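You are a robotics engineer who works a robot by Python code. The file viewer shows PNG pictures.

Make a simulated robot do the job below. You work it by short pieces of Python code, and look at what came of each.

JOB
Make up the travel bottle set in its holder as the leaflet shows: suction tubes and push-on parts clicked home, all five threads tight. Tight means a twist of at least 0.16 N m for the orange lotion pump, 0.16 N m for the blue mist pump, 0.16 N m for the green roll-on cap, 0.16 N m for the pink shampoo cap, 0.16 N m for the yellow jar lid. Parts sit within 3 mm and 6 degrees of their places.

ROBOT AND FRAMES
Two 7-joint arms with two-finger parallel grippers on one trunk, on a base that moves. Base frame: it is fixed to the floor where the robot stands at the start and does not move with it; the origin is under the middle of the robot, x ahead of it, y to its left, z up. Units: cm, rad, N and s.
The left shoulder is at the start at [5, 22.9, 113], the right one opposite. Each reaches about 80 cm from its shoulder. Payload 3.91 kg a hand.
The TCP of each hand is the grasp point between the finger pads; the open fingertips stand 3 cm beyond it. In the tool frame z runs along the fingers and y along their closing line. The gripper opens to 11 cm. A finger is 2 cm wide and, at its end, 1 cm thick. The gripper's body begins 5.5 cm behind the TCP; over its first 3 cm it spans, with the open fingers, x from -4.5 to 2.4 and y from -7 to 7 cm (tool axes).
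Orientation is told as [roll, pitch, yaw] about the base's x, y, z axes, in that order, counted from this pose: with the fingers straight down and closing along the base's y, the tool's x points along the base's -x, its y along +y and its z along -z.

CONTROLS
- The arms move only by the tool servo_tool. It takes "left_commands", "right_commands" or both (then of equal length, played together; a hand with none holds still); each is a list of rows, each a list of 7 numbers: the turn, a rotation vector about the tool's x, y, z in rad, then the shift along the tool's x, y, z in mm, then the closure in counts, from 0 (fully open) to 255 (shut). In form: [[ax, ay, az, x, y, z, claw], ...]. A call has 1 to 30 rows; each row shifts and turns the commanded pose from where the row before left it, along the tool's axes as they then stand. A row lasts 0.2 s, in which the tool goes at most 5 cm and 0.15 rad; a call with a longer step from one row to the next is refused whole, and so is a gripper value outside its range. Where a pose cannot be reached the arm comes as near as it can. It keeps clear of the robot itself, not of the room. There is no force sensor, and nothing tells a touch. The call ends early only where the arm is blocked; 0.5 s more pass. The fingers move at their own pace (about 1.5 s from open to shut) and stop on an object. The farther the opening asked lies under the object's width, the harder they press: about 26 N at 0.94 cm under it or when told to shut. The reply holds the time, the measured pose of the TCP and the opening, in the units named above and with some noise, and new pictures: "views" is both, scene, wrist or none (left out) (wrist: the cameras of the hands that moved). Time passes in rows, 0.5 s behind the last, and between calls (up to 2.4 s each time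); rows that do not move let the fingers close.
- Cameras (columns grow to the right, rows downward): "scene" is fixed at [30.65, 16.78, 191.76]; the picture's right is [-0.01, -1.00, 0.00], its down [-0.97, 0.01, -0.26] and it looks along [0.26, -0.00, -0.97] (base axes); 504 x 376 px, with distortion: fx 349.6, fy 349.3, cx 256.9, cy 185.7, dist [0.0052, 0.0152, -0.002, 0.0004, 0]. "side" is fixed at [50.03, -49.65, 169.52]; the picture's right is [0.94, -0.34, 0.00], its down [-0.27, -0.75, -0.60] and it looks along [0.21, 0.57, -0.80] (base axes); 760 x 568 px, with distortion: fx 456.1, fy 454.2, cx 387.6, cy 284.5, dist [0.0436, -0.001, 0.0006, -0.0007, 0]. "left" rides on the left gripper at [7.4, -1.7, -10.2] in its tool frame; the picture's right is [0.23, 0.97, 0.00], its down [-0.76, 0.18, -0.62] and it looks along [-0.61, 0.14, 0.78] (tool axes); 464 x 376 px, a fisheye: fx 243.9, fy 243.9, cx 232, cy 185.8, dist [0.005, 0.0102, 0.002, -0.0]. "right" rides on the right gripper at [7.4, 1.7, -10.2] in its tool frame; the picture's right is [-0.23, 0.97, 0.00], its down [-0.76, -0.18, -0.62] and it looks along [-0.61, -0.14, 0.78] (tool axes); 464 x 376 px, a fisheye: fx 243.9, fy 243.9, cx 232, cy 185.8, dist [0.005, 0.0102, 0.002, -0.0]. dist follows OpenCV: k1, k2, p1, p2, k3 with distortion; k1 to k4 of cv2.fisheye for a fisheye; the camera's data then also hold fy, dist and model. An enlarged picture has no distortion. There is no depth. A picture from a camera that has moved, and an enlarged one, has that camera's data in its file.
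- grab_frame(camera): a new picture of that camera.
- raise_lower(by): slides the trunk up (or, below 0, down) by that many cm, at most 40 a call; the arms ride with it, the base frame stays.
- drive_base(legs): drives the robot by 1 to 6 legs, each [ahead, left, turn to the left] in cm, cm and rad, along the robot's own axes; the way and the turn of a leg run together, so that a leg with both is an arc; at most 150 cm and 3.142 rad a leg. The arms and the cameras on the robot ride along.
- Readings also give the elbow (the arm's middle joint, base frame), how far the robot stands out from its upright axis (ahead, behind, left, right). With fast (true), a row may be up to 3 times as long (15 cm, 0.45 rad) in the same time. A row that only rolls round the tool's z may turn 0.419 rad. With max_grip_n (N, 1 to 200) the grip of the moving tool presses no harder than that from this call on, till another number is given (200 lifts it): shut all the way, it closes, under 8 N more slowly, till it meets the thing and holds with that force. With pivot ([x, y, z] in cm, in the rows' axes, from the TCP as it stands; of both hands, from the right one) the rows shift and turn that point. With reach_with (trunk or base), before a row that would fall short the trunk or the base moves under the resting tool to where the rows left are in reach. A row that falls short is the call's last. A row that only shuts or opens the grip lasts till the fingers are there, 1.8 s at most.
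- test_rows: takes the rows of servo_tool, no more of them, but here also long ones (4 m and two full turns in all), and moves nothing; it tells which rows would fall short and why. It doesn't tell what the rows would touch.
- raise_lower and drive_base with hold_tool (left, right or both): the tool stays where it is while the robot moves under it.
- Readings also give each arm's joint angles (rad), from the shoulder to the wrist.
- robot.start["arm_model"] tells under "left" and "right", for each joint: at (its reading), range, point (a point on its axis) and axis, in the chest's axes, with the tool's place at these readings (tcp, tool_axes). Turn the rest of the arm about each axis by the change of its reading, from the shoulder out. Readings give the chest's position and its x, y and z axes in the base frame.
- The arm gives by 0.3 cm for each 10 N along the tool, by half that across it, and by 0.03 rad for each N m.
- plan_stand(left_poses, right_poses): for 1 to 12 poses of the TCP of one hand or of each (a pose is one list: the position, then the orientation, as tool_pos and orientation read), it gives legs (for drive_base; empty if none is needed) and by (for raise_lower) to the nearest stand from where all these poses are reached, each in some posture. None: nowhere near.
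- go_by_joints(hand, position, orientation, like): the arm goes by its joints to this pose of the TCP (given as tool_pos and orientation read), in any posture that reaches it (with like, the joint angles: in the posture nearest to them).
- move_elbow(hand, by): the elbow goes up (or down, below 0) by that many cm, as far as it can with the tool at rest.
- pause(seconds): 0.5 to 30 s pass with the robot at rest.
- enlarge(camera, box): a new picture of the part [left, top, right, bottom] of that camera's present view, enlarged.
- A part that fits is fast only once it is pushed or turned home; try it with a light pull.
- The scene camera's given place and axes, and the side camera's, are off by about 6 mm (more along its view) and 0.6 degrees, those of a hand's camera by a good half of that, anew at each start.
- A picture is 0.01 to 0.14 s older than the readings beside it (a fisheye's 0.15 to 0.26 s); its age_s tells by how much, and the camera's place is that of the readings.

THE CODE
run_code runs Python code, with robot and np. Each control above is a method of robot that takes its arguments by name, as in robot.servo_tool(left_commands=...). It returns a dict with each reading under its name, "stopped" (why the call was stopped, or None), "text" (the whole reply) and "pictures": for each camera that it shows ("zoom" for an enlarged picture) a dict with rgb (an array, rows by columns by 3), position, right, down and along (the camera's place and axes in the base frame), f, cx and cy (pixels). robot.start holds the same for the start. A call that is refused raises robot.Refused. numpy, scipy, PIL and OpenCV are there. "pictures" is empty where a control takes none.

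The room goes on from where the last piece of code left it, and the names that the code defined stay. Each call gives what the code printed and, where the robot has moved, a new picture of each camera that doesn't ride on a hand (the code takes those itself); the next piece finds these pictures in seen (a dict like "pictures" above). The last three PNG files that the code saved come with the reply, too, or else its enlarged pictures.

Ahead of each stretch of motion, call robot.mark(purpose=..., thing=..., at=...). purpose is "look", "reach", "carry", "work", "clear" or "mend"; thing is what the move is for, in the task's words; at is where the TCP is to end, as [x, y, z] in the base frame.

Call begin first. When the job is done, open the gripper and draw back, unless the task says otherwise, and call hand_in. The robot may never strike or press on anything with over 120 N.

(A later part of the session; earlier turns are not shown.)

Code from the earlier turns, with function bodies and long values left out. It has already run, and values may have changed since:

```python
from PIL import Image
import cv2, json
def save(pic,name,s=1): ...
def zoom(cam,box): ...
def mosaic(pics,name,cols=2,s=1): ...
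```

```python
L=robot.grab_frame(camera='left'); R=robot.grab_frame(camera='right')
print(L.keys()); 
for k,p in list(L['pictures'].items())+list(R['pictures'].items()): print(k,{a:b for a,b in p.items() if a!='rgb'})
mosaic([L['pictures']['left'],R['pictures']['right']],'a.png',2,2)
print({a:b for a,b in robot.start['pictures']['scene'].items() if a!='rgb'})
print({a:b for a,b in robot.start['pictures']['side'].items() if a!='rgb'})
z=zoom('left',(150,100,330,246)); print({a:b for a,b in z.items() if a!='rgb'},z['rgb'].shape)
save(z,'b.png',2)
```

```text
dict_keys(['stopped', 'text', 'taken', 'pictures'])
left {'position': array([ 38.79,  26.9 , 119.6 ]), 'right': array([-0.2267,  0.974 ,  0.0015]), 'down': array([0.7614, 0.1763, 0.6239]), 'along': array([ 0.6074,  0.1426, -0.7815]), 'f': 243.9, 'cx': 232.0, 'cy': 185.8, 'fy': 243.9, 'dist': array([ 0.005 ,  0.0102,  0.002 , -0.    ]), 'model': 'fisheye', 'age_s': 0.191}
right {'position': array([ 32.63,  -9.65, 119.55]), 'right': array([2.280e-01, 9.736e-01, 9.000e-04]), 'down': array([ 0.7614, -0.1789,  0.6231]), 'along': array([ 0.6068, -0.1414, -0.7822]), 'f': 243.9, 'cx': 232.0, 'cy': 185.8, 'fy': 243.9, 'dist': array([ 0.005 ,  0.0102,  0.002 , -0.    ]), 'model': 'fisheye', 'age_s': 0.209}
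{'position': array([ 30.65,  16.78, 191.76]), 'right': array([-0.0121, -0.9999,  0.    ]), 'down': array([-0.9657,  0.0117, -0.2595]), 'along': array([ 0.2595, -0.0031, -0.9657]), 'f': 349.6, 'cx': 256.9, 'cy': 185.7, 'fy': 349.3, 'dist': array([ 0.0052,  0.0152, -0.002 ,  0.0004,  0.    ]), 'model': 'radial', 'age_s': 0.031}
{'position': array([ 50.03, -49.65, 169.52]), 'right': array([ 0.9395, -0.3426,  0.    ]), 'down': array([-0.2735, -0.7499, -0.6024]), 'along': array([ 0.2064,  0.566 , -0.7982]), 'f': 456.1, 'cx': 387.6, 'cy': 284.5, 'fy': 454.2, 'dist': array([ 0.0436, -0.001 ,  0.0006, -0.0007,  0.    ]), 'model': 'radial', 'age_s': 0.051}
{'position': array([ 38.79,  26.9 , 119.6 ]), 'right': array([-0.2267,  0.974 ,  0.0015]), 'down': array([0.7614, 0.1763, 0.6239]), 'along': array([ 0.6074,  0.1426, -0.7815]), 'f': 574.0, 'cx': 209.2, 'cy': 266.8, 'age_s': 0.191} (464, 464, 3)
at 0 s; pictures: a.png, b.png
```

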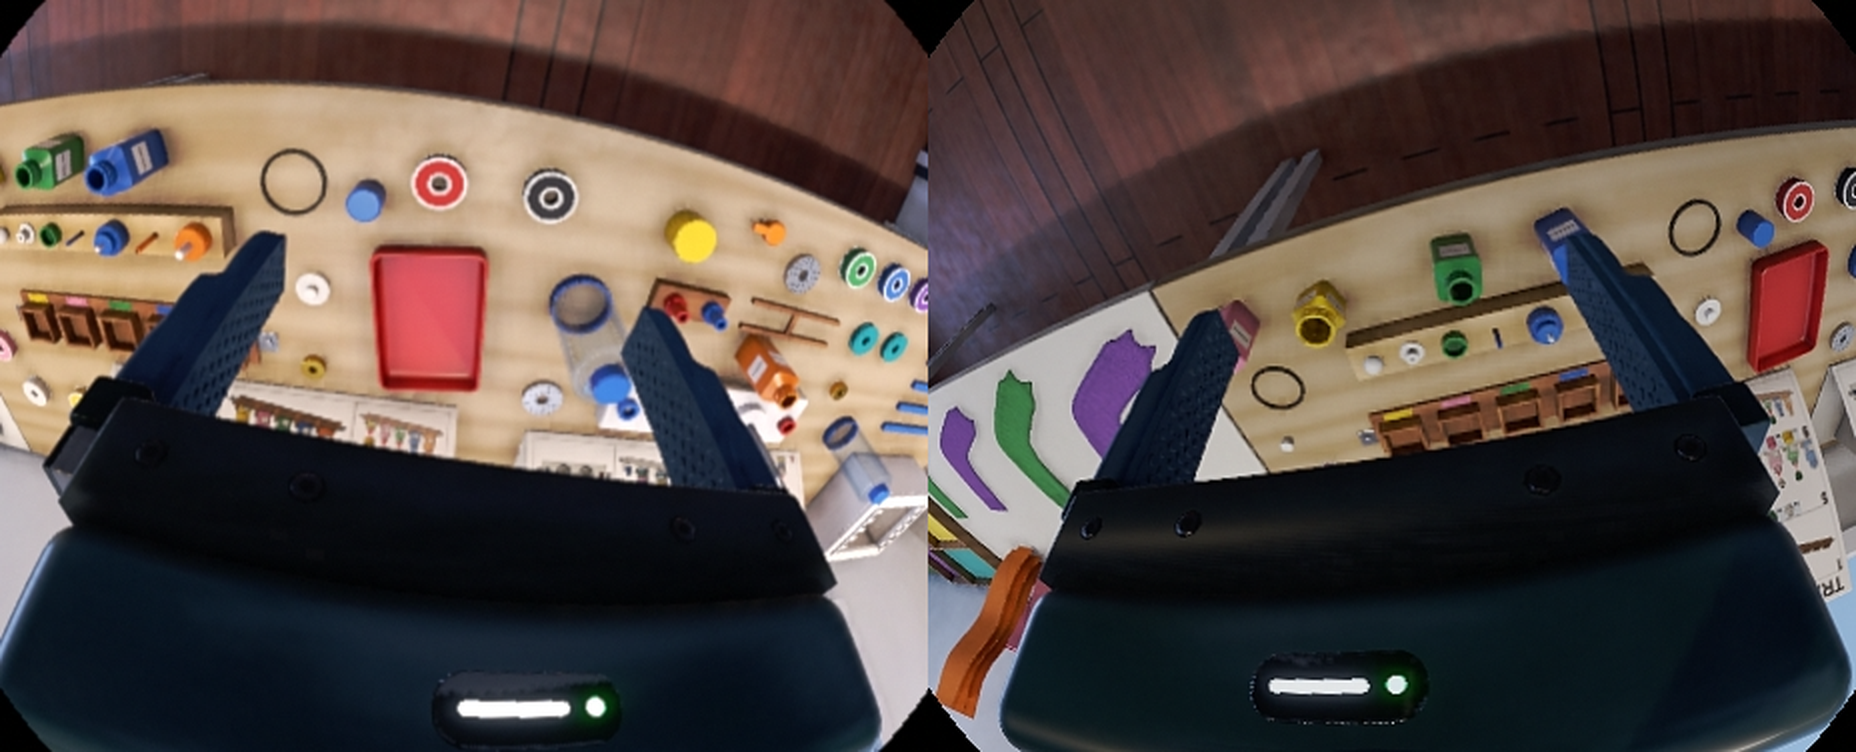

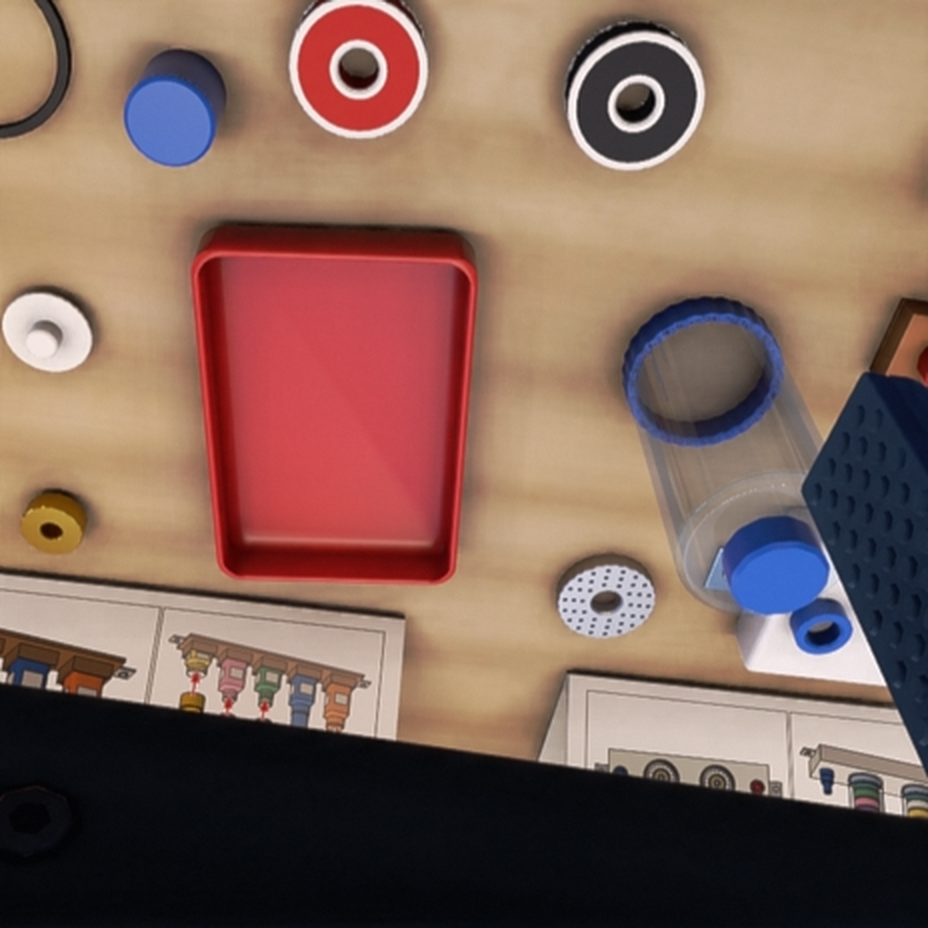

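```python
from scipy.spatial.transform import Rotation as Rot
from scipy.optimize import least_squares
np.set_printoptions(precision=2,suppress=True,linewidth=160)
def ray0(p,u,v):
    d=p['along']+p['right']*(u-p['cx'])/p['f']+p['down']*(v-p['cy'])/p['f']
    return np.array(p['position']),d/np.linalg.norm(d)
def tri(rays):
    A=np.zeros((3,3));b=np.zeros(3)
    for o,d in rays:
        M=np.eye(3)-np.outer(d,d);A+=M;b+=M@o
    X=np.linalg.solve(A,b)
    return X,[float(np.linalg.norm(np.cross(X-o,d))) for o,d in rays]
SA=[zoom('scene',b) for b in [(255,135,345,202),(330,125,420,192),(260,165,350,232),(335,165,425,232)]]
SB=[zoom('scene',b) for b in [(60,135,150,202),(140,135,230,202),(60,180,150,247),(170,170,260,237)]]
SC=[zoom('scene',b) for b in [(320,70,410,137),(150,70,240,137),(0,150,90,217),(10,185,100,252)]]
DA=[zoom('side',b) for b in [(290,290,410,380),(320,365,440,455),(340,430,480,535),(440,330,580,435)]]
DB=[zoom('side',b) for b in [(230,120,350,210),(240,180,360,270),(260,240,380,330),(355,270,495,375)]]
def mray(M,s,u,v):
    h,w=M[0]['rgb'].shape[:2]
    u=(u+.5)/s-.5;v=(v+.5)/s-.5
    k=int(v//h)*2+int(u//w)
    return ray0(M[k],u%w,v%h)
pts={
'opump':((SA,278,517),(DA,352,135)),'otube':((SA,422,508),(DA,407,260)),'bpump':((SA,566,497),(DA,463,385)),'btube':((SA,703,494),(DA,525,533)),
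'ghous':((SA,818,496),(DA,1267,110)),'lbolt':((SA,76,212),(DB,1078,799)),'rbolt':((SA,1274,238),(DA,979,1252)),'insert':((SA,1099,586),(DA,1324,240)),
'ball':((SA,1214,583),(DA,1383,379)),'button':((SA,1568,272),(DA,808,920)),'ring1':((SA,1528,510),(DA,519,968)),'bbot':((SA,452,1090),(DA,170,347)),
'gbot':((SA,765,1077),(DA,970,103)),'ybot':((SA,1309,1023),(DA,1200,567)),'pbot':((SA,1644,998),(DA,211,1037)),'pcap':((SC,233,166),(DA,1514,811)),
'obot':((SB,361,459),(DB,420,202)),'bcap':((SB,1578,1024),(DB,314,943)),'disc':((SB,1702,741),(DB,645,982)),'ring2':((SB,1786,1043),(DB,372,1153)),
'rod1':((SB,220,164),(DB,584,8)),'rod2':((SB,543,141),(DB,664,147)),'bell':((SB,1155,432),(DB,1363,30)),'yfil':((SC,241,436),(DA,1246,916)),'wfil':((SC,511,426),(DA,1395,1168)),
'gdisc':((SB,422,1067),(DB,197,421)),'gdisc2':((SB,1261,188),(DB,1732,205))}
X0={}
for k,(a,b) in pts.items():
    X,e=tri([mray(a[0],1.8,a[1],a[2]),mray(b[0],1.2,b[1],b[2])]);X0[k]=X;print(k,X,np.round(e,2))
def onz(r,z): o,d=r; return o+d*(z-o[2])/d[2]
for z in (78,80,82,84): print(z,'gcap',onz(mray(SC,1.8,1273,311),z),'head',onz(mray(SB,1.8,612,1154),z),'ylid',onz(mray(DB,1.2,1104,186),z))
```

```text
opump [59.03  8.29 84.75] [0.12 0.12]
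otube [59.34  3.72 84.47] [0.12 0.12]
bpump [59.63 -0.83 84.51] [0.12 0.12]
btube [59.95 -5.36 83.52] [0.12 0.12]
ghous [60.23 -9.35 82.1 ] [0.11 0.11]
lbolt [71.47 14.35 78.74] [0.07 0.07]
rbolt [ 73.84 -21.49  78.43] [0.07 0.07]
insert [ 60.47 -13.48  82.25] [0.13 0.13]
ball [ 60.72 -17.37  81.63] [0.11 0.11]
button [ 72.31 -31.18  78.94] [0.06 0.06]
ring1 [ 64.1  -29.29  77.97] [0.15 0.15]
bbot [52.13  1.82 86.76] [0.15 0.15]
gbot [52.66 -8.02 85.46] [0.18 0.18]
ybot [ 54.7  -20.96  83.35] [0.16 0.16]
pbot [ 54.57 -30.08  86.79] [0.18 0.18]
pcap [ 96.5  -14.54  80.96] [0. 0.]
obot [60.81 66.3  87.33] [0.18 0.18]
bcap [54.05 23.05 81.39] [0.11 0.11]
disc [63.96 19.07 79.75] [0.08 0.08]
ring2 [53.93 16.39 78.49] [0.13 0.13]
rod1 [68.69 69.22 92.18] [0.15 0.15]
rod2 [69.31 59.61 92.18] [0.14 0.14]
bell [60.23 43.98 91.51] [0.13 0.13]
yfil [ 86.74 -14.4   79.61] [0.03 0.03]
wfil [ 87.06 -23.87  79.51] [0.02 0.02]
gdisc [50.34 66.91 79.09] [0.09 0.09]
gdisc2 [72.51 44.22 79.23] [0.08 0.08]
78 gcap [93.18 41.46 78.  ] head [47.7  60.99 78.  ] ylid [50.42 54.7  78.  ]
80 gcap [92.08 41.03 80.  ] head [47.4  60.21 80.  ] ylid [50.41 52.42 80.  ]
82 gcap [90.98 40.59 82.  ] head [47.1  59.44 82.  ] ylid [50.4  50.14 82.  ]
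84 gcap [89.88 40.16 84.  ] head [46.8  58.66 84.  ] ylid [50.39 47.86 84.  ]
at 0 s; pictures: 047_zoom.png, 048_zoom.png, 049_zoom.png
```

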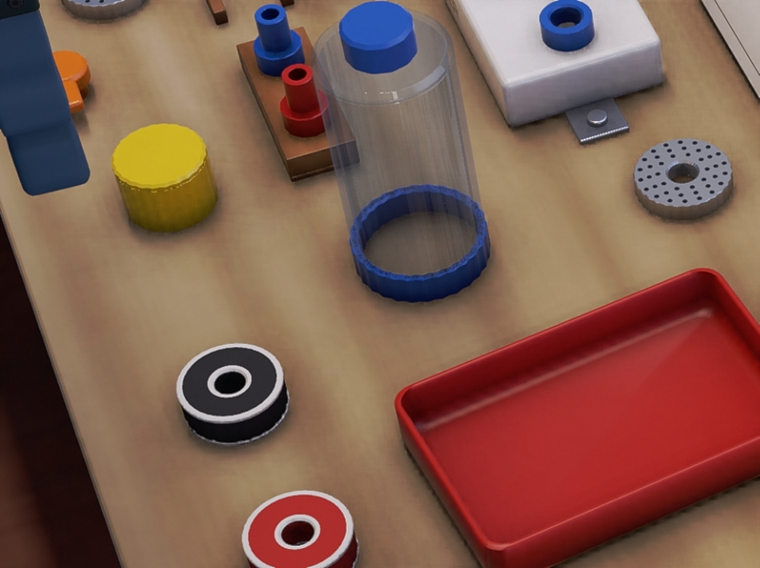

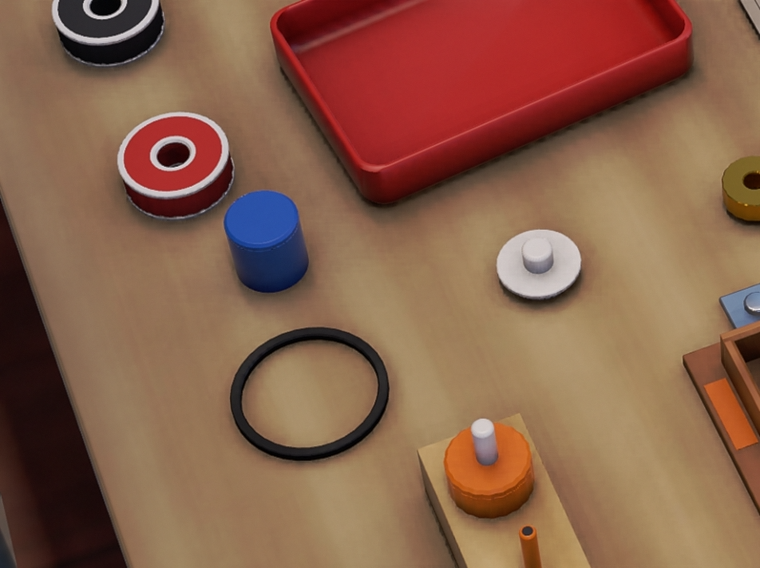

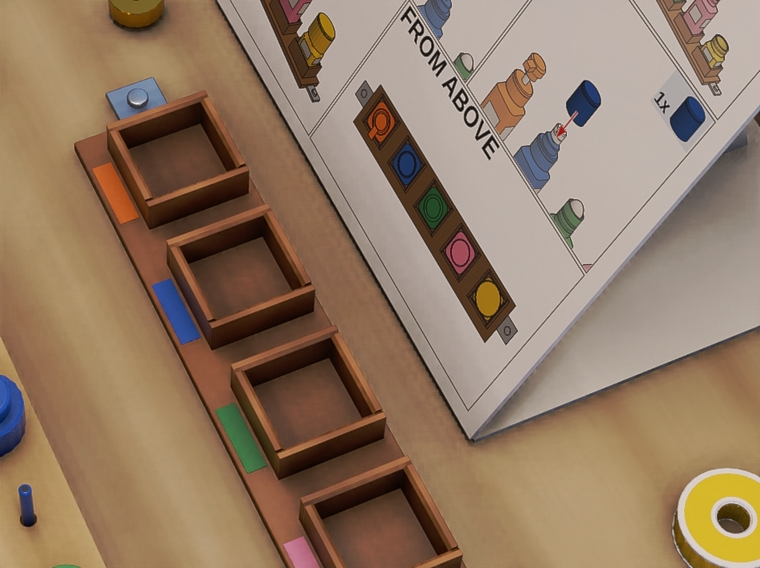

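```python
mosaic([zoom('scene',(180,230,380,376)),zoom('side',(0,200,330,450))],'a.png',2,1.2)
print(robot.plan_stand(right_poses=[[72,9,90,0,0,0],[73.5,-17,86,0,0,0],[52,2,84,0,0,0],[54.5,-30,84,0,0,0],[72,-31,82,0,0,0]])['text'])
print(robot.plan_stand(left_poses=[[61,66,85,0,0,0],[72,9,92,0,0,0]],right_poses=[[72,9,100,0,0,0],[73.5,-17,86,0,0,0],[52,2,84,0,0,0],[54.5,-30,84,0,0,0],[72,-31,82,0,0,0]])['text'])
print(robot.plan_stand(right_poses=[[96.5,-14.5,82,0,0,0]])['text'])
print(robot.plan_stand(left_poses=[[91,41,82,0,0,0]])['text'])
mosaic([zoom('scene',(0,40,200,190)),zoom('side',(310,20,540,250))],'b.png',2,1.2)
```

```text
legs: [[30.0, 0.0, 0.0]]
by: 0.0
legs: [[30.0, 7.5, 0.0]]
by: 0.0
legs: [[22.5, -7.5, 0.0], [0.0, 0.0, 1.047]]
by: -10.0
legs: [[22.5, 22.5, 0.0], [0.0, 0.0, -1.047]]
by: 0.0
at 0 s; pictures: scene, side, a.png, b.png
```

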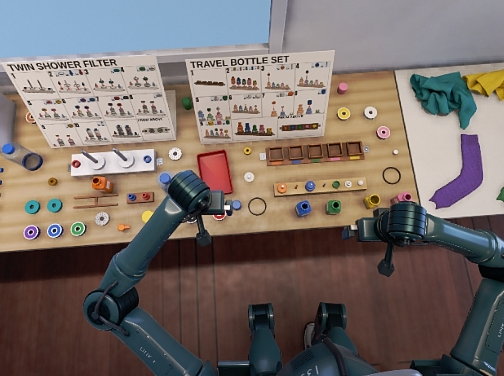

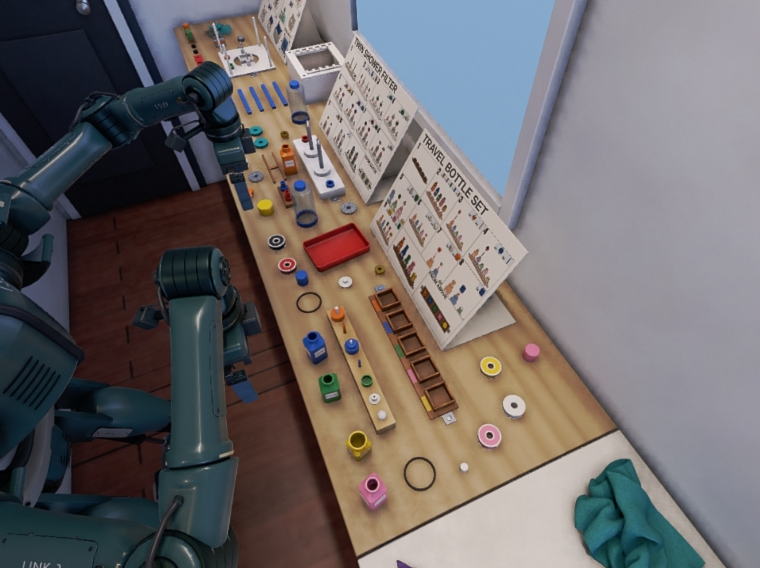

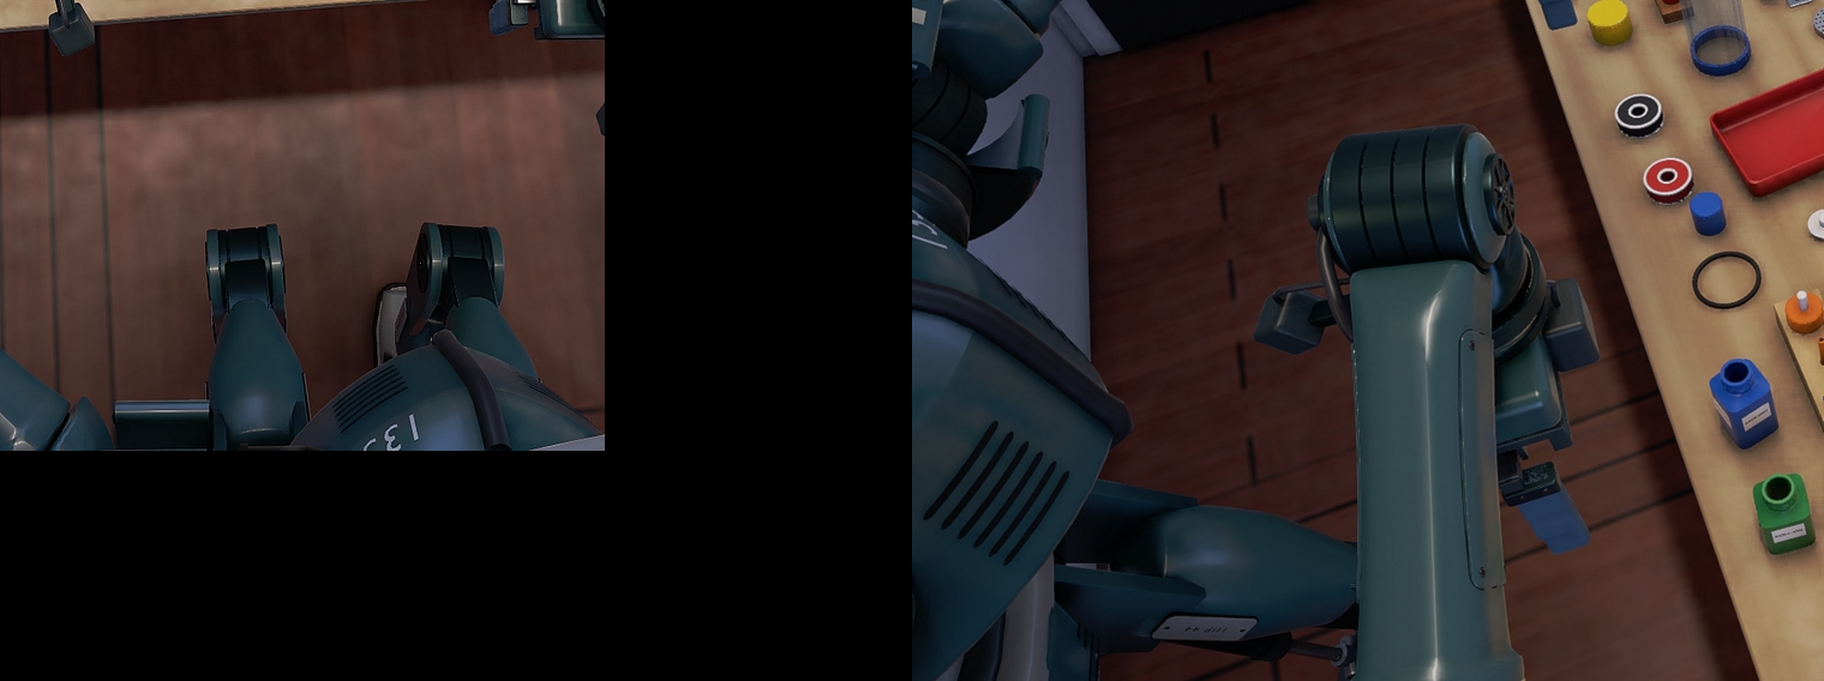

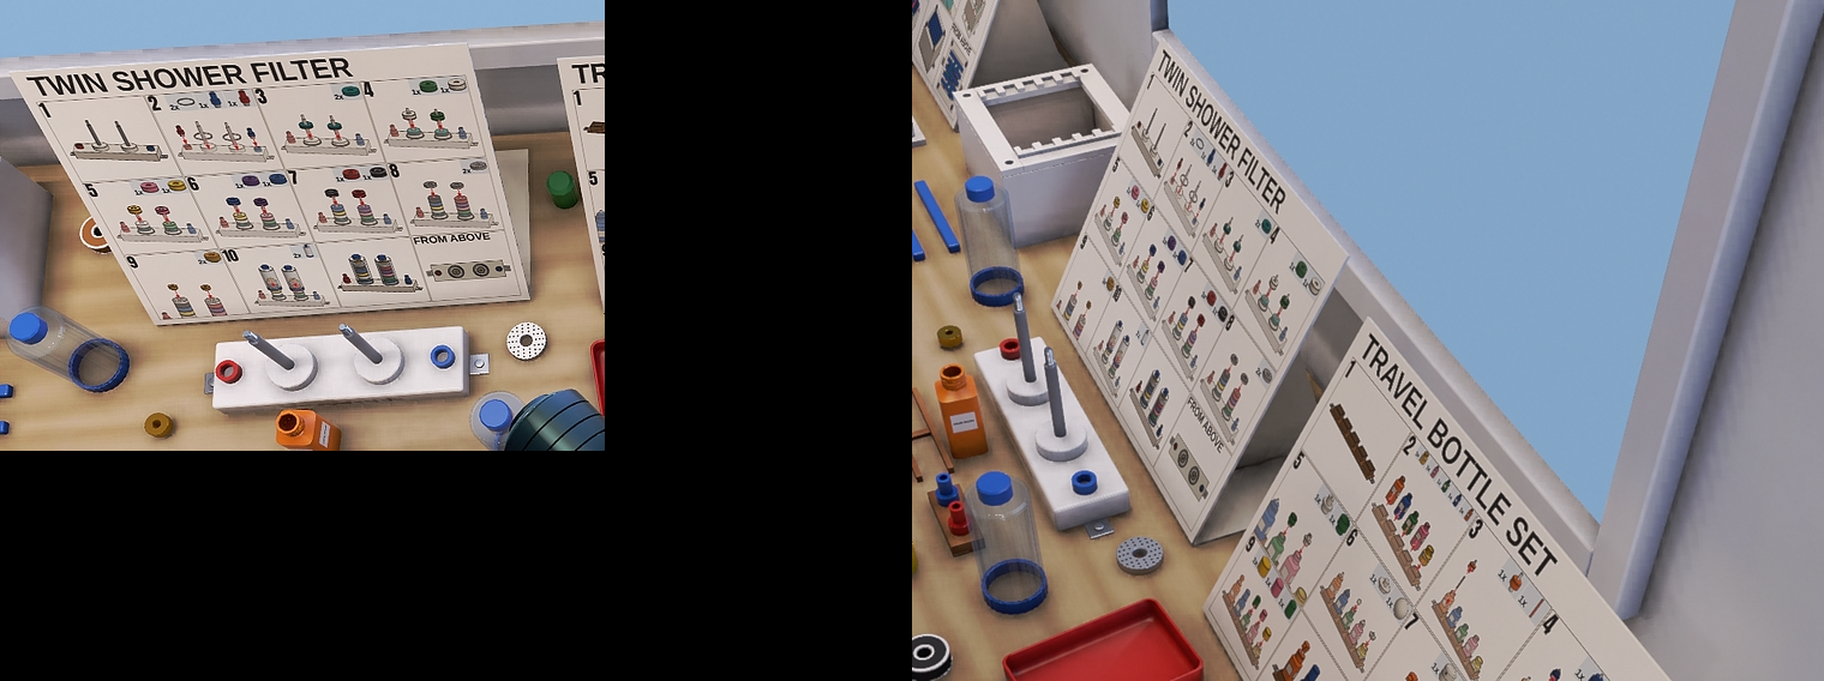

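```python
np.set_printoptions(precision=3,suppress=True,linewidth=160)
for i in range(6):
    r=robot.grab_frame(camera='right'); p=r['pictures']['right']; print(p['position'],p['along']*100,r['taken'])
for i in range(3):
    p=zoom('right',(200,150,280,215)); print(p['position'],p['along']*100,p['f'],p['cx'],p['cy'],p['rgb'].shape)
for b in [(200,150,240,180),(200,150,284,213),(200,150,263,213)]:
    p=zoom('scene',b); print(p['f'],p['cx'],p['cy'],p['rgb'].shape)
for b in [(200,150,240,180),(200,150,326,244),(200,150,294,244)]:
    p=zoom('side',b); print(p['f'],p['cx'],p['cy'],p['rgb'].shape)
r=robot.test_rows(right_commands=[[0,0,0,-100,0,0,0]]); print(r['text'])
save(p,'a.png')
```

```text
[ 32.63  -9.65 119.55] [ 60.68 -14.14 -78.22] 
[ 32.63  -9.65 119.55] [ 60.68 -14.14 -78.22] 
[ 32.63  -9.65 119.55] [ 60.68 -14.14 -78.22] 
[ 32.63  -9.65 119.55] [ 60.68 -14.14 -78.22] 
[ 32.63  -9.65 119.55] [ 60.68 -14.14 -78.22] 
[ 32.63  -9.65 119.55] [ 60.68 -14.14 -78.22] 
[ 32.63  -9.65 119.55] [ 60.68 -14.14 -78.22] 1390.2 184.6 251.2 (464, 464, 3)
[ 32.63  -9.65 119.55] [ 60.68 -14.14 -78.22] 1390.2 184.6 251.2 (464, 464, 3)
[ 32.63  -9.65 119.55] [ 60.68 -14.14 -78.22] 1390.2 184.6 251.2 (464, 464, 3)
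4389.3 714.7 447.9 (376, 504, 3)
2086.9 340.9 212.9 (376, 504, 3)
2086.9 403.7 212.9 (376, 504, 3)
7360.2 3059.1 2204.5 (568, 760, 3)
2754.7 1126.6 812.1 (568, 760, 3)
2759.3 1223.9 812.5 (568, 760, 3)
every row is in reach
at 0 s; pictures: scene, side, a.png
```

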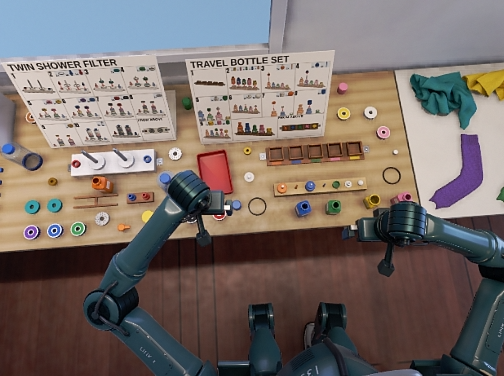

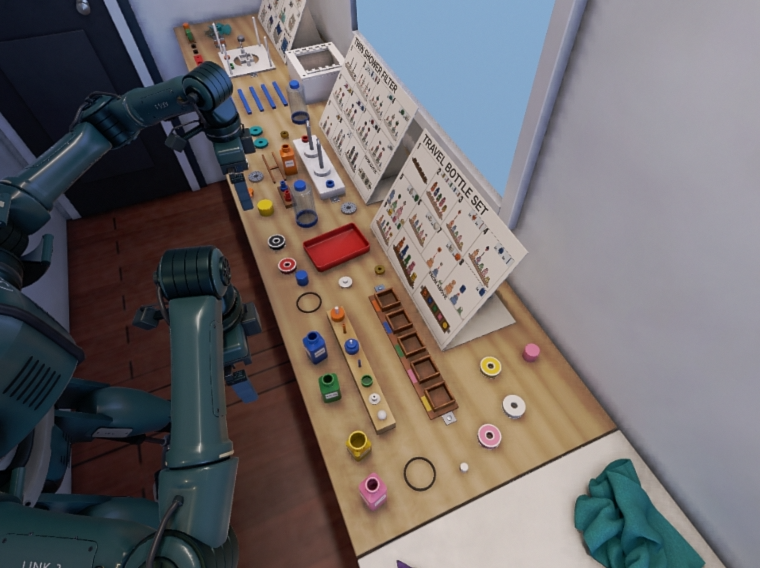

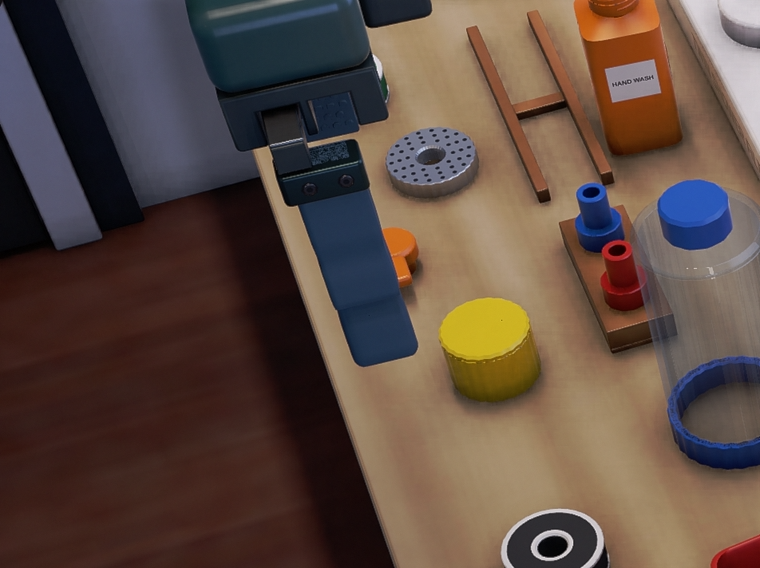

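```python
from scipy import ndimage as ndi
CORR={c:np.zeros(6) for c in ('scene','side','left','right')}
def camOR(p,c=None):
    R=np.stack([p['right'],p['down'],p['along']],1)
    U,S,V=np.linalg.svd(R);R=U@V
    c=CORR[p['cam']] if c is None else c
    return np.array(p['position'])+R@c[3:], R@Rot.from_rotvec(c[:3]).as_matrix()
def proj(p,X,c=None):
    o,R=camOR(p,c); Y=(np.asarray(X,float)-o)@R
    x=Y[...,0]/Y[...,2];y=Y[...,1]/Y[...,2]
    m=p.get('model')
    if m=='fisheye':
        r=np.hypot(Y[...,0],Y[...,1])+1e-12;t=np.arctan2(r,Y[...,2]);k=p['dist']
        td=t*(1+k[0]*t**2+k[1]*t**4+k[2]*t**6+k[3]*t**8);x=Y[...,0]/r*td;y=Y[...,1]/r*td
    elif m=='radial':
        k=p['dist'];r2=x*x+y*y;g=1+k[0]*r2+k[1]*r2*r2
        x,y=x*g+2*k[2]*x*y+k[3]*(r2+2*x*x),y*g+k[2]*(r2+2*y*y)+2*k[3]*x*y
    return np.stack([p['cx']+p['f']*x,p['cy']+p.get('fy',p['f'])*y],-1)
def ray(p,u,v,c=None):
    o,R=camOR(p,c); d=R@np.array([(u-p['cx'])/p['f'],(v-p['cy'])/p['f'],1.]); return o,d/np.linalg.norm(d)
def frame(cam):
    p=robot.grab_frame(camera=cam)['pictures'][cam];p['cam']=cam;return p
def zoom(cam,box):
    p=robot.enlarge(camera=cam,box=[float(b) for b in box])['pictures']['zoom'];p['cam']=cam;return p
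FR={c:frame(c) for c in ('scene','side','left','right')}
def refresh(*cams):
    for c in cams: FR[c]=frame(c)
def look(cam,X,half=3.0):
    F=FR[cam];H,W=F['rgb'].shape[:2];u,v=proj(F,X);o,_=camOR(F)
    hp=max(F['f']*half/np.linalg.norm(np.array(X)-o)*1.15,{'scene':31,'side':47}.get(cam,36))
    if not(0<u<W and 0<v<H): return None
    return zoom(cam,(round(max(0,u-hp)),round(max(0,v-hp)),round(min(W,u+hp)),round(min(H,v+hp))))
def samp(p,X,img=None):
    uv=proj(p,X).astype(np.float32); img=p['rgb'] if img is None else img
    return cv2.remap(img,uv[...,0],uv[...,1],cv2.INTER_CUBIC,borderMode=cv2.BORDER_REPLICATE)
def rect(p,X,half=3.0,n=300):
    g=np.linspace(half,-half,n);xx,yy=np.meshgrid(g,g,indexing='ij')
    return samp(p,np.stack([X[0]+xx,X[1]+yy,np.full_like(xx,X[2])],-1))
def fitc(p,X,r,search=0.8,dr=0.15,arc=None,sign=0):
    "fit level circle near X radius r; returns centre on plane, radius, share of inliers, rms"
    half=r+search+dr+0.3;n=int(min(360,2*half/0.012));px=2*half/(n-1)
    I=rect(p,X,half,n).astype(np.float32);I=cv2.GaussianBlur(I,(0,0),max(1.0,0.02/px))
    gi=cv2.Sobel(I,cv2.CV_32F,0,1)/8;gj=cv2.Sobel(I,cv2.CV_32F,1,0)/8
    A=np.linspace(0,2*np.pi,96,endpoint=False) if arc is None else np.radians(np.linspace(arc[0],arc[1],72))
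    ci,cj=-np.cos(A),-np.sin(A)
    def gr(i,j):
        i=i.astype(np.float32);j=j.astype(np.float32);sh=i.shape
        a=cv2.remap(gi,j.reshape(-1,sh[-1]),i.reshape(-1,sh[-1]),cv2.INTER_LINEAR).reshape(sh+(3,));b=cv2.remap(gj,j.reshape(-1,sh[-1]),i.reshape(-1,sh[-1]),cv2.INTER_LINEAR).reshape(sh+(3,))
        g=a*ci[:,None]+b*cj[:,None]
        m=np.linalg.norm(g,axis=-1)
        return m if sign==0 else m*(sign*g.sum(-1)>0)
    c0=(n-1)/2;st=max(1.5,search/px/22);o=np.arange(-search/px,search/px+.01,st);OI,OJ=np.meshgrid(o,o,indexing='ij');best=(-1,)
    for rr in np.arange((r-dr)/px,(r+dr)/px+.01,st):
        s=np.sqrt(gr(c0+OI.reshape(-1,1)+rr*ci,c0+OJ.reshape(-1,1)+rr*cj)).mean(1);k=s.argmax()
        if s[k]>best[0]: best=(s[k],c0+OI.flat[k],c0+OJ.flat[k],rr)
    q=np.array(best[1:])
    for w in (2.5*st,2*st):
        t=np.linspace(-w,w,41)[:,None];g=gr(q[0]+(q[2]+t)*ci,q[1]+(q[2]+t)*cj);k=g.argmax(0);m=g.max(0)
        ok=(k>0)&(k<40)&(m>0.25*np.median(m))
        if ok.sum()<8: break
        e=q[2]+t[k,0];pi=(q[0]+e*ci)[ok];pj=(q[1]+e*cj)[ok]
        f=lambda z:np.hypot(pi-z[0],pj-z[1])-z[2]
        q=least_squares(f,q,loss='cauchy',f_scale=0.012/px).x
    res=np.abs(f(q))*px if ok.sum()>=8 else np.ones(1)
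    return np.array([X[0]-(q[0]-c0)*px,X[1]-(q[1]-c0)*px,X[2]]),q[2]*px,(res<0.03).sum()/len(A),float(np.median(res))
def tile(p,X,r,label='',half=None,n=300):
    half=half or r*1.5+0.4;I=rect(p,X,half,n).copy();c=(n-1)/2;rp=r/half*c
    for a in np.linspace(0,2*np.pi,24,endpoint=False): cv2.circle(I,(int(round(c+rp*np.cos(a))),int(round(c+rp*np.sin(a)))),1,(0,255,255),-1)
    cv2.drawMarker(I,(int(c),int(c)),(0,255,255),cv2.MARKER_CROSS,8,1)
    cv2.putText(I,label,(3,14),0,0.45,(0,0,0),3);cv2.putText(I,label,(3,14),0,0.45,(255,255,255),1);return I
X0['redf']=np.array([52.2,28.0,79.8]);X0['blackf']=np.array([51.,37.5,79.8]);X0['pinkf']=onz(mray(SA,1.8,1447,73),79.5)
X0['redf']=onz(mray(DB,1.2,208,866),79.9);X0['blackf']=onz(mray(DB,1.2,1188,458),79.9);X0['ylid']=onz(mray(DB,1.2,1104,186),81.)
X0['head']=onz(mray(SB,1.8,612,1154),79.8);X0['greenf']=onz(mray(SB,1.8,177,1168),80.2);X0['nut']=onz(mray(DB,1.2,1075,680),79.5)
RAD={'ring1':2.9,'ring2':2.9,'redf':2.15,'blackf':2.15,'pinkf':2.15,'yfil':2.15,'wfil':2.15,'greenf':2.15,'gdisc':2.1,'gdisc2':2.1,'ylid':2.2,'bcap':1.35,'bbot':1.2,'gbot':1.2,'pbot':1.2,'ybot':1.7,'obot':1.2,'ghous':1.2,'bell':1.5}
PIC={}
T=[]
for k in ['ring2','redf','blackf','gdisc2','ylid','bcap','gbot','ybot','ring1']:
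    for c in ('scene','side','left','right'):
        p=look(c,X0[k],4);PIC[k,c]=p
        T.append(tile(p,X0[k],RAD[k],k+' '+c,4,220) if p else np.zeros((220,220,3),np.uint8))
mosaic(T,'a.png',8)
```

```text
at 0 s; pictures: a.png
```

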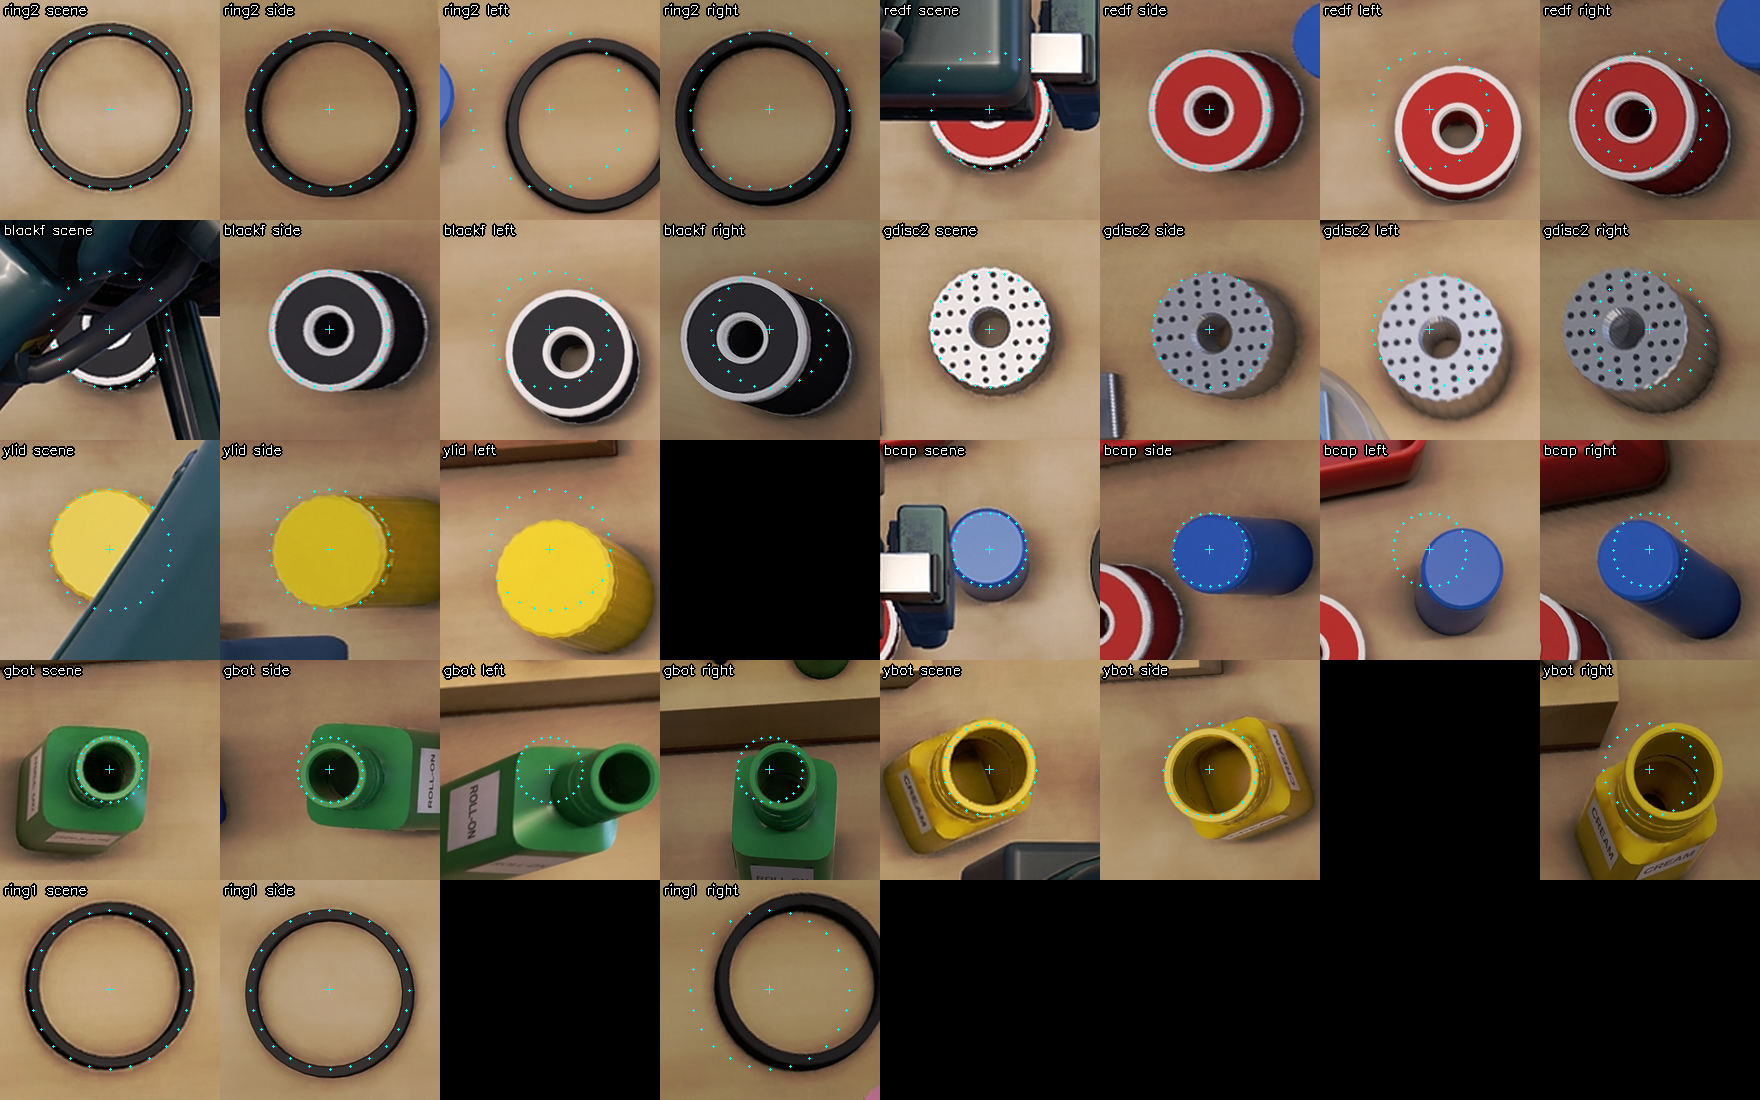

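```python
for M in (SA,SB,SC):
    for p in M:p['cam']='scene'
for M in (DA,DB):
    for p in M:p['cam']='side'
def meta(p): return {k:v for k,v in p.items() if k!='rgb'}
def muv(M,s,u,v):
    h,w=M[0]['rgb'].shape[:2];u=(u+.5)/s-.5;v=(v+.5)/s-.5
    return meta(M[int(v//h)*2+int(u//w)]),np.array([u%w,v%h])
OBS=[] # (name, picmeta, uv, sigma_cm)
for k,(a,b) in pts.items():
    OBS.append((k,*muv(a[0],1.8,a[1],a[2]),0.08));OBS.append((k,*muv(b[0],1.2,b[1],b[2]),0.08))
pk={'left':dict(ring2=(148,126),redf=(138,129),blackf=(129,133),gdisc2=(119,118),ylid=(114,138),bcap=(143,128),gbot=(184,118)),
'right':dict(ring2=(103,118),redf=(89,117),blackf=(82,117),gdisc2=(81,108),bcap=(99,119),gbot=(122,116),ybot=(134,111),ring1=(142,102)),
'side':dict(redf=(109.5,109.5),blackf=(109.5,109.5),ylid=(109.5,109.5))}
for c in pk:
    for k,(u,v) in pk[c].items():
        X=X0[k]+np.array([-(v-109.5),-(u-109.5),0])*8/219
        OBS.append((k,meta(PIC[k,c]),proj(PIC[k,c],X),0.1))
CAMS=['scene','side','left','right']
PRI={'scene':np.array([.0105]*3+[.6,.6,1.]),'side':np.array([.0105]*3+[.6,.6,1.]),'left':np.array([.006]*3+[.35,.35,.5]),'right':np.array([.006]*3+[.35,.35,.5])}
def bundle(OBS,XI,extra=None,verbose=True,posesig=(0.0005,0.02)):
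    names=sorted({o[0] for o in OBS});names=[n for n in names if sum(o[0]==n for o in OBS)>1];ob=[o for o in OBS if o[0] in names]
    key=lambda p:(p['cam'],)+tuple(np.round(p['position'],2))
    poses=sorted({key(o[1]) for o in ob if o[1]['cam'] in('left','right')})
    pre=[]
    for n,p,uv,s in ob:
        o,R=camOR(p,np.zeros(6));d=np.array([(uv[0]-p['cx'])/p['f'],(uv[1]-p['cy'])/p['f'],1]);d/=np.linalg.norm(d)
        e1=np.cross(d,[0,1,0]);e1/=np.linalg.norm(e1);e2=np.cross(d,e1)
        pre.append((names.index(n),CAMS.index(p['cam']),poses.index(key(p)) if key(p) in poses else len(poses),o,R,np.stack([e1,e2]),s))
    ni=np.array([q[0] for q in pre]);ci=np.array([q[1] for q in pre]);qi=np.array([q[2] for q in pre]);O=np.array([q[3] for q in pre]);RR=np.array([q[4] for q in pre]);E=np.array([q[5] for q in pre]);S=np.array([q[6] for q in pre])
    nP=len(poses);N=len(names)
    def un(z): return z[:24].reshape(4,6),z[24:24+3*N].reshape(N,3),z[24+3*N:].reshape(nP,6)
    def rs(z):
        C,X,Q=un(z);c=C[ci]+np.vstack([Q,np.zeros(6)])[qi]
        Y=np.einsum('ni,nij->nj',X[ni]-O,RR)-c[:,3:];Y=Rot.from_rotvec(c[:,:3]).inv().apply(Y)
        return np.einsum('nkj,nj->nk',E,Y)
    def f(z):
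        C,X,Q=un(z);r=rs(z)/S[:,None];m=np.linalg.norm(r,axis=1,keepdims=True)+1e-9;r=r*np.sqrt(np.log1p((m/2.5)**2))*2.5/m
        out=[r.ravel(),(C/np.array([PRI[c] for c in CAMS])).ravel(),(Q/np.array([posesig[0]]*3+[posesig[1]]*3)).ravel()]
        if extra: out.append(np.array(extra(dict(zip(names,X)),dict(zip(CAMS,C)))).ravel())
        return np.concatenate(out)
    z0=np.concatenate([np.array([CORR[c] for c in CAMS]).ravel(),np.array([XI[n] for n in names]).ravel(),np.zeros(nP*6)])
    s=least_squares(f,z0,x_scale='jac');C,X,Q=un(s.x);r=np.linalg.norm(rs(s.x),axis=1)
    sd=np.sqrt(np.diag(np.linalg.inv(s.jac.T@s.jac)));Cs,Xs,_=un(sd)
    for i,c in enumerate(CAMS): CORR[c]=C[i].copy()
    for i,n in enumerate(names): XI[n]=X[i].copy()
    if verbose:
        for i,c in enumerate(CAMS): print(c,C[i],Cs[i],'med res',np.median(r[ci==i]).round(3))
        if verbose>1:
          for i,n in enumerate(names): print(n,X[i],Xs[i].round(2),' '.join('%s:%.2f'%(CAMS[a][:2],b) for a,b in zip(ci[ni==i],r[ni==i])))
    return dict(zip(poses,Q))
XI={k:v.copy() for k,v in X0.items()}
def ex(X,C):
    return [(X[a][2]-X[b][2])/0.03 for a,b in [('ring1','ring2'),('lbolt','rbolt'),('redf','blackf'),('redf','yfil'),('redf','wfil'),('gdisc','gdisc2'),('rod1','rod2')] if a in X and b in X]
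bundle(OBS,XI,ex,2)
save(FR['left'],'a.png')
```

```text
scene [-0.002  0.007 -0.005  0.111  0.582 -0.413] [0.004 0.004 0.004 0.428 0.431 0.592] med res 0.016
side [ 0.    -0.008 -0.001 -0.15  -0.06  -0.034] [0.004 0.003 0.004 0.412 0.405 0.597] med res 0.016
left [-0.    -0.002  0.004 -0.034  0.062  0.353] [0.005 0.005 0.004 0.298 0.27  0.344] med res 0.025
right [-0.001 -0.    -0.003  0.022  0.118 -0.025] [0.005 0.004 0.003 0.268 0.266 0.334] med res 0.028
ball [ 59.633 -17.754  83.53 ] [0.37 0.33 0.52] sc:0.02 si:0.02
bbot [51.144  1.184 88.317] [0.32 0.27 0.48] sc:0.02 si:0.02
bcap [52.912 22.103 83.005] [0.34 0.31 0.5 ] sc:0.02 si:0.03 le:0.01 ri:0.04
bell [58.944 42.85  92.869] [0.38 0.43 0.48] sc:0.02 si:0.02
blackf [49.485 36.618 81.649] [0.34 0.4  0.52] le:0.03 ri:0.03 si:0.00
bpump [58.52  -1.43  86.153] [0.35 0.28 0.49] sc:0.00 si:0.00
btube [58.847 -5.902 85.23 ] [0.35 0.29 0.5 ] sc:0.01 si:0.01
button [ 70.985 -31.275  81.191] [0.45 0.42 0.55] sc:0.03 si:0.03
disc [62.667 18.197 81.428] [0.38 0.31 0.54] sc:0.02 si:0.02
gbot [51.687 -8.547 87.114] [0.32 0.28 0.47] sc:0.05 si:0.02 le:0.02 ri:0.04
gdisc [49.004 65.151 80.923] [0.4  0.6  0.57] sc:0.04 si:0.04
gdisc2 [70.935 42.987 80.922] [0.46 0.45 0.57] sc:0.02 si:0.02 le:0.03 ri:0.02
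ghous [59.13  -9.846 83.89 ] [0.36 0.3  0.51] sc:0.02 si:0.02
insert [ 59.383 -13.914  84.084] [0.36 0.31 0.51] sc:0.00 si:0.00
lbolt [70.057 13.545 80.5  ] [0.43 0.31 0.53] sc:0.02 si:0.02
obot [59.344 64.687 88.907] [0.43 0.61 0.57] sc:0.05 si:0.05
opump [57.895  7.576 86.324] [0.35 0.28 0.49] sc:0.00 si:0.00
otube [58.217  3.063 86.083] [0.35 0.28 0.49] sc:0.00 si:0.00
pbot [ 53.663 -30.271  88.697] [0.35 0.39 0.49] sc:0.01 si:0.01
pcap [ 94.695 -14.822  82.896] [0.59 0.38 0.54] sc:0.02 si:0.02
rbolt [ 72.485 -21.759  80.501] [0.44 0.37 0.53] sc:0.01 si:0.01
redf [50.406 27.674 81.648] [0.34 0.34 0.52] le:0.02 ri:0.04 si:0.02
ring1 [ 62.944 -29.457  80.202] [0.4  0.4  0.52] sc:0.02 si:0.02 ri:0.01
ring2 [52.821 15.54  80.202] [0.34 0.29 0.52] sc:0.02 si:0.02 le:0.05 ri:0.02
rod1 [67.118 67.661 93.574] [0.47 0.63 0.52] sc:0.01 si:0.02
rod2 [67.787 58.222 93.573] [0.45 0.55 0.52] sc:0.02 si:0.02
wfil [ 85.419 -24.031  81.648] [0.53 0.4  0.52] sc:0.01 si:0.01
ybot [ 53.741 -21.299  85.218] [0.34 0.34 0.49] sc:0.01 si:0.00 ri:0.01
yfil [ 85.094 -14.731  81.646] [0.52 0.36 0.52] sc:0.02 si:0.02
ylid [49.263 50.041 82.596] [0.37 0.62 0.69] le:0.02 si:0.02
at 0 s; pictures: a.png
```

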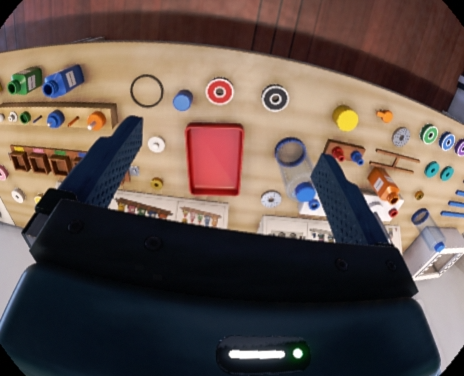

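```python
R0=np.diag([-1.,1,-1])
def Rof(o): return Rot.from_euler('xyz',o).as_matrix()@R0
ST=dict(robot.start)
def tool(h,st=None):
    st=st or ST
    return np.array(st[h+'_tool_pos']),Rof(st[h+'_orientation'])
TP={}
T=[]
for h in ('left','right'):
    P,R=tool(h)
    for s in (-1,1):
        X=P+R@np.array([0,s*5.5,1.5]);p=look(h,X,2.2);TP[h,s]=p
        I=cv2.resize((255*(p['rgb']/255.)**0.55).astype(np.uint8),None,fx=1.5,fy=1.5,interpolation=cv2.INTER_CUBIC)
        for x in (-1,1):
            for dy in (0,1):
                uv=(proj(p,P+R@np.array([x,s*(5.5+dy),3]))+.5)*1.5-.5;cv2.circle(I,tuple(np.round(uv).astype(int)),3,(255,0,0),-1)
        T.append(I)
mosaic(T,'a.png',2)
T=[]
for h,c in (('left','side'),('right','side'),('left','scene'),('right','scene')):
    P,R=tool(h);s=-1 if (h,c) in(('left','side'),('left','scene'),('right','side')) else 1
    X=P+R@np.array([0,s*5.5,1]);p=look(c,X,3);TP[h,c]=p
    I=(255*(p['rgb']/255.)**0.6).astype(np.uint8).copy()
    for x in (-1,1):
        for dy in (0,1):
            uv=proj(p,P+R@np.array([x,s*(5.5+dy),3]));cv2.circle(I,tuple(np.round(uv).astype(int)),2,(255,0,0),-1)
    T.append(I)
mosaic(T,'b.png',2,1.2)
```

```text
at 0 s; pictures: a.png, b.png
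```

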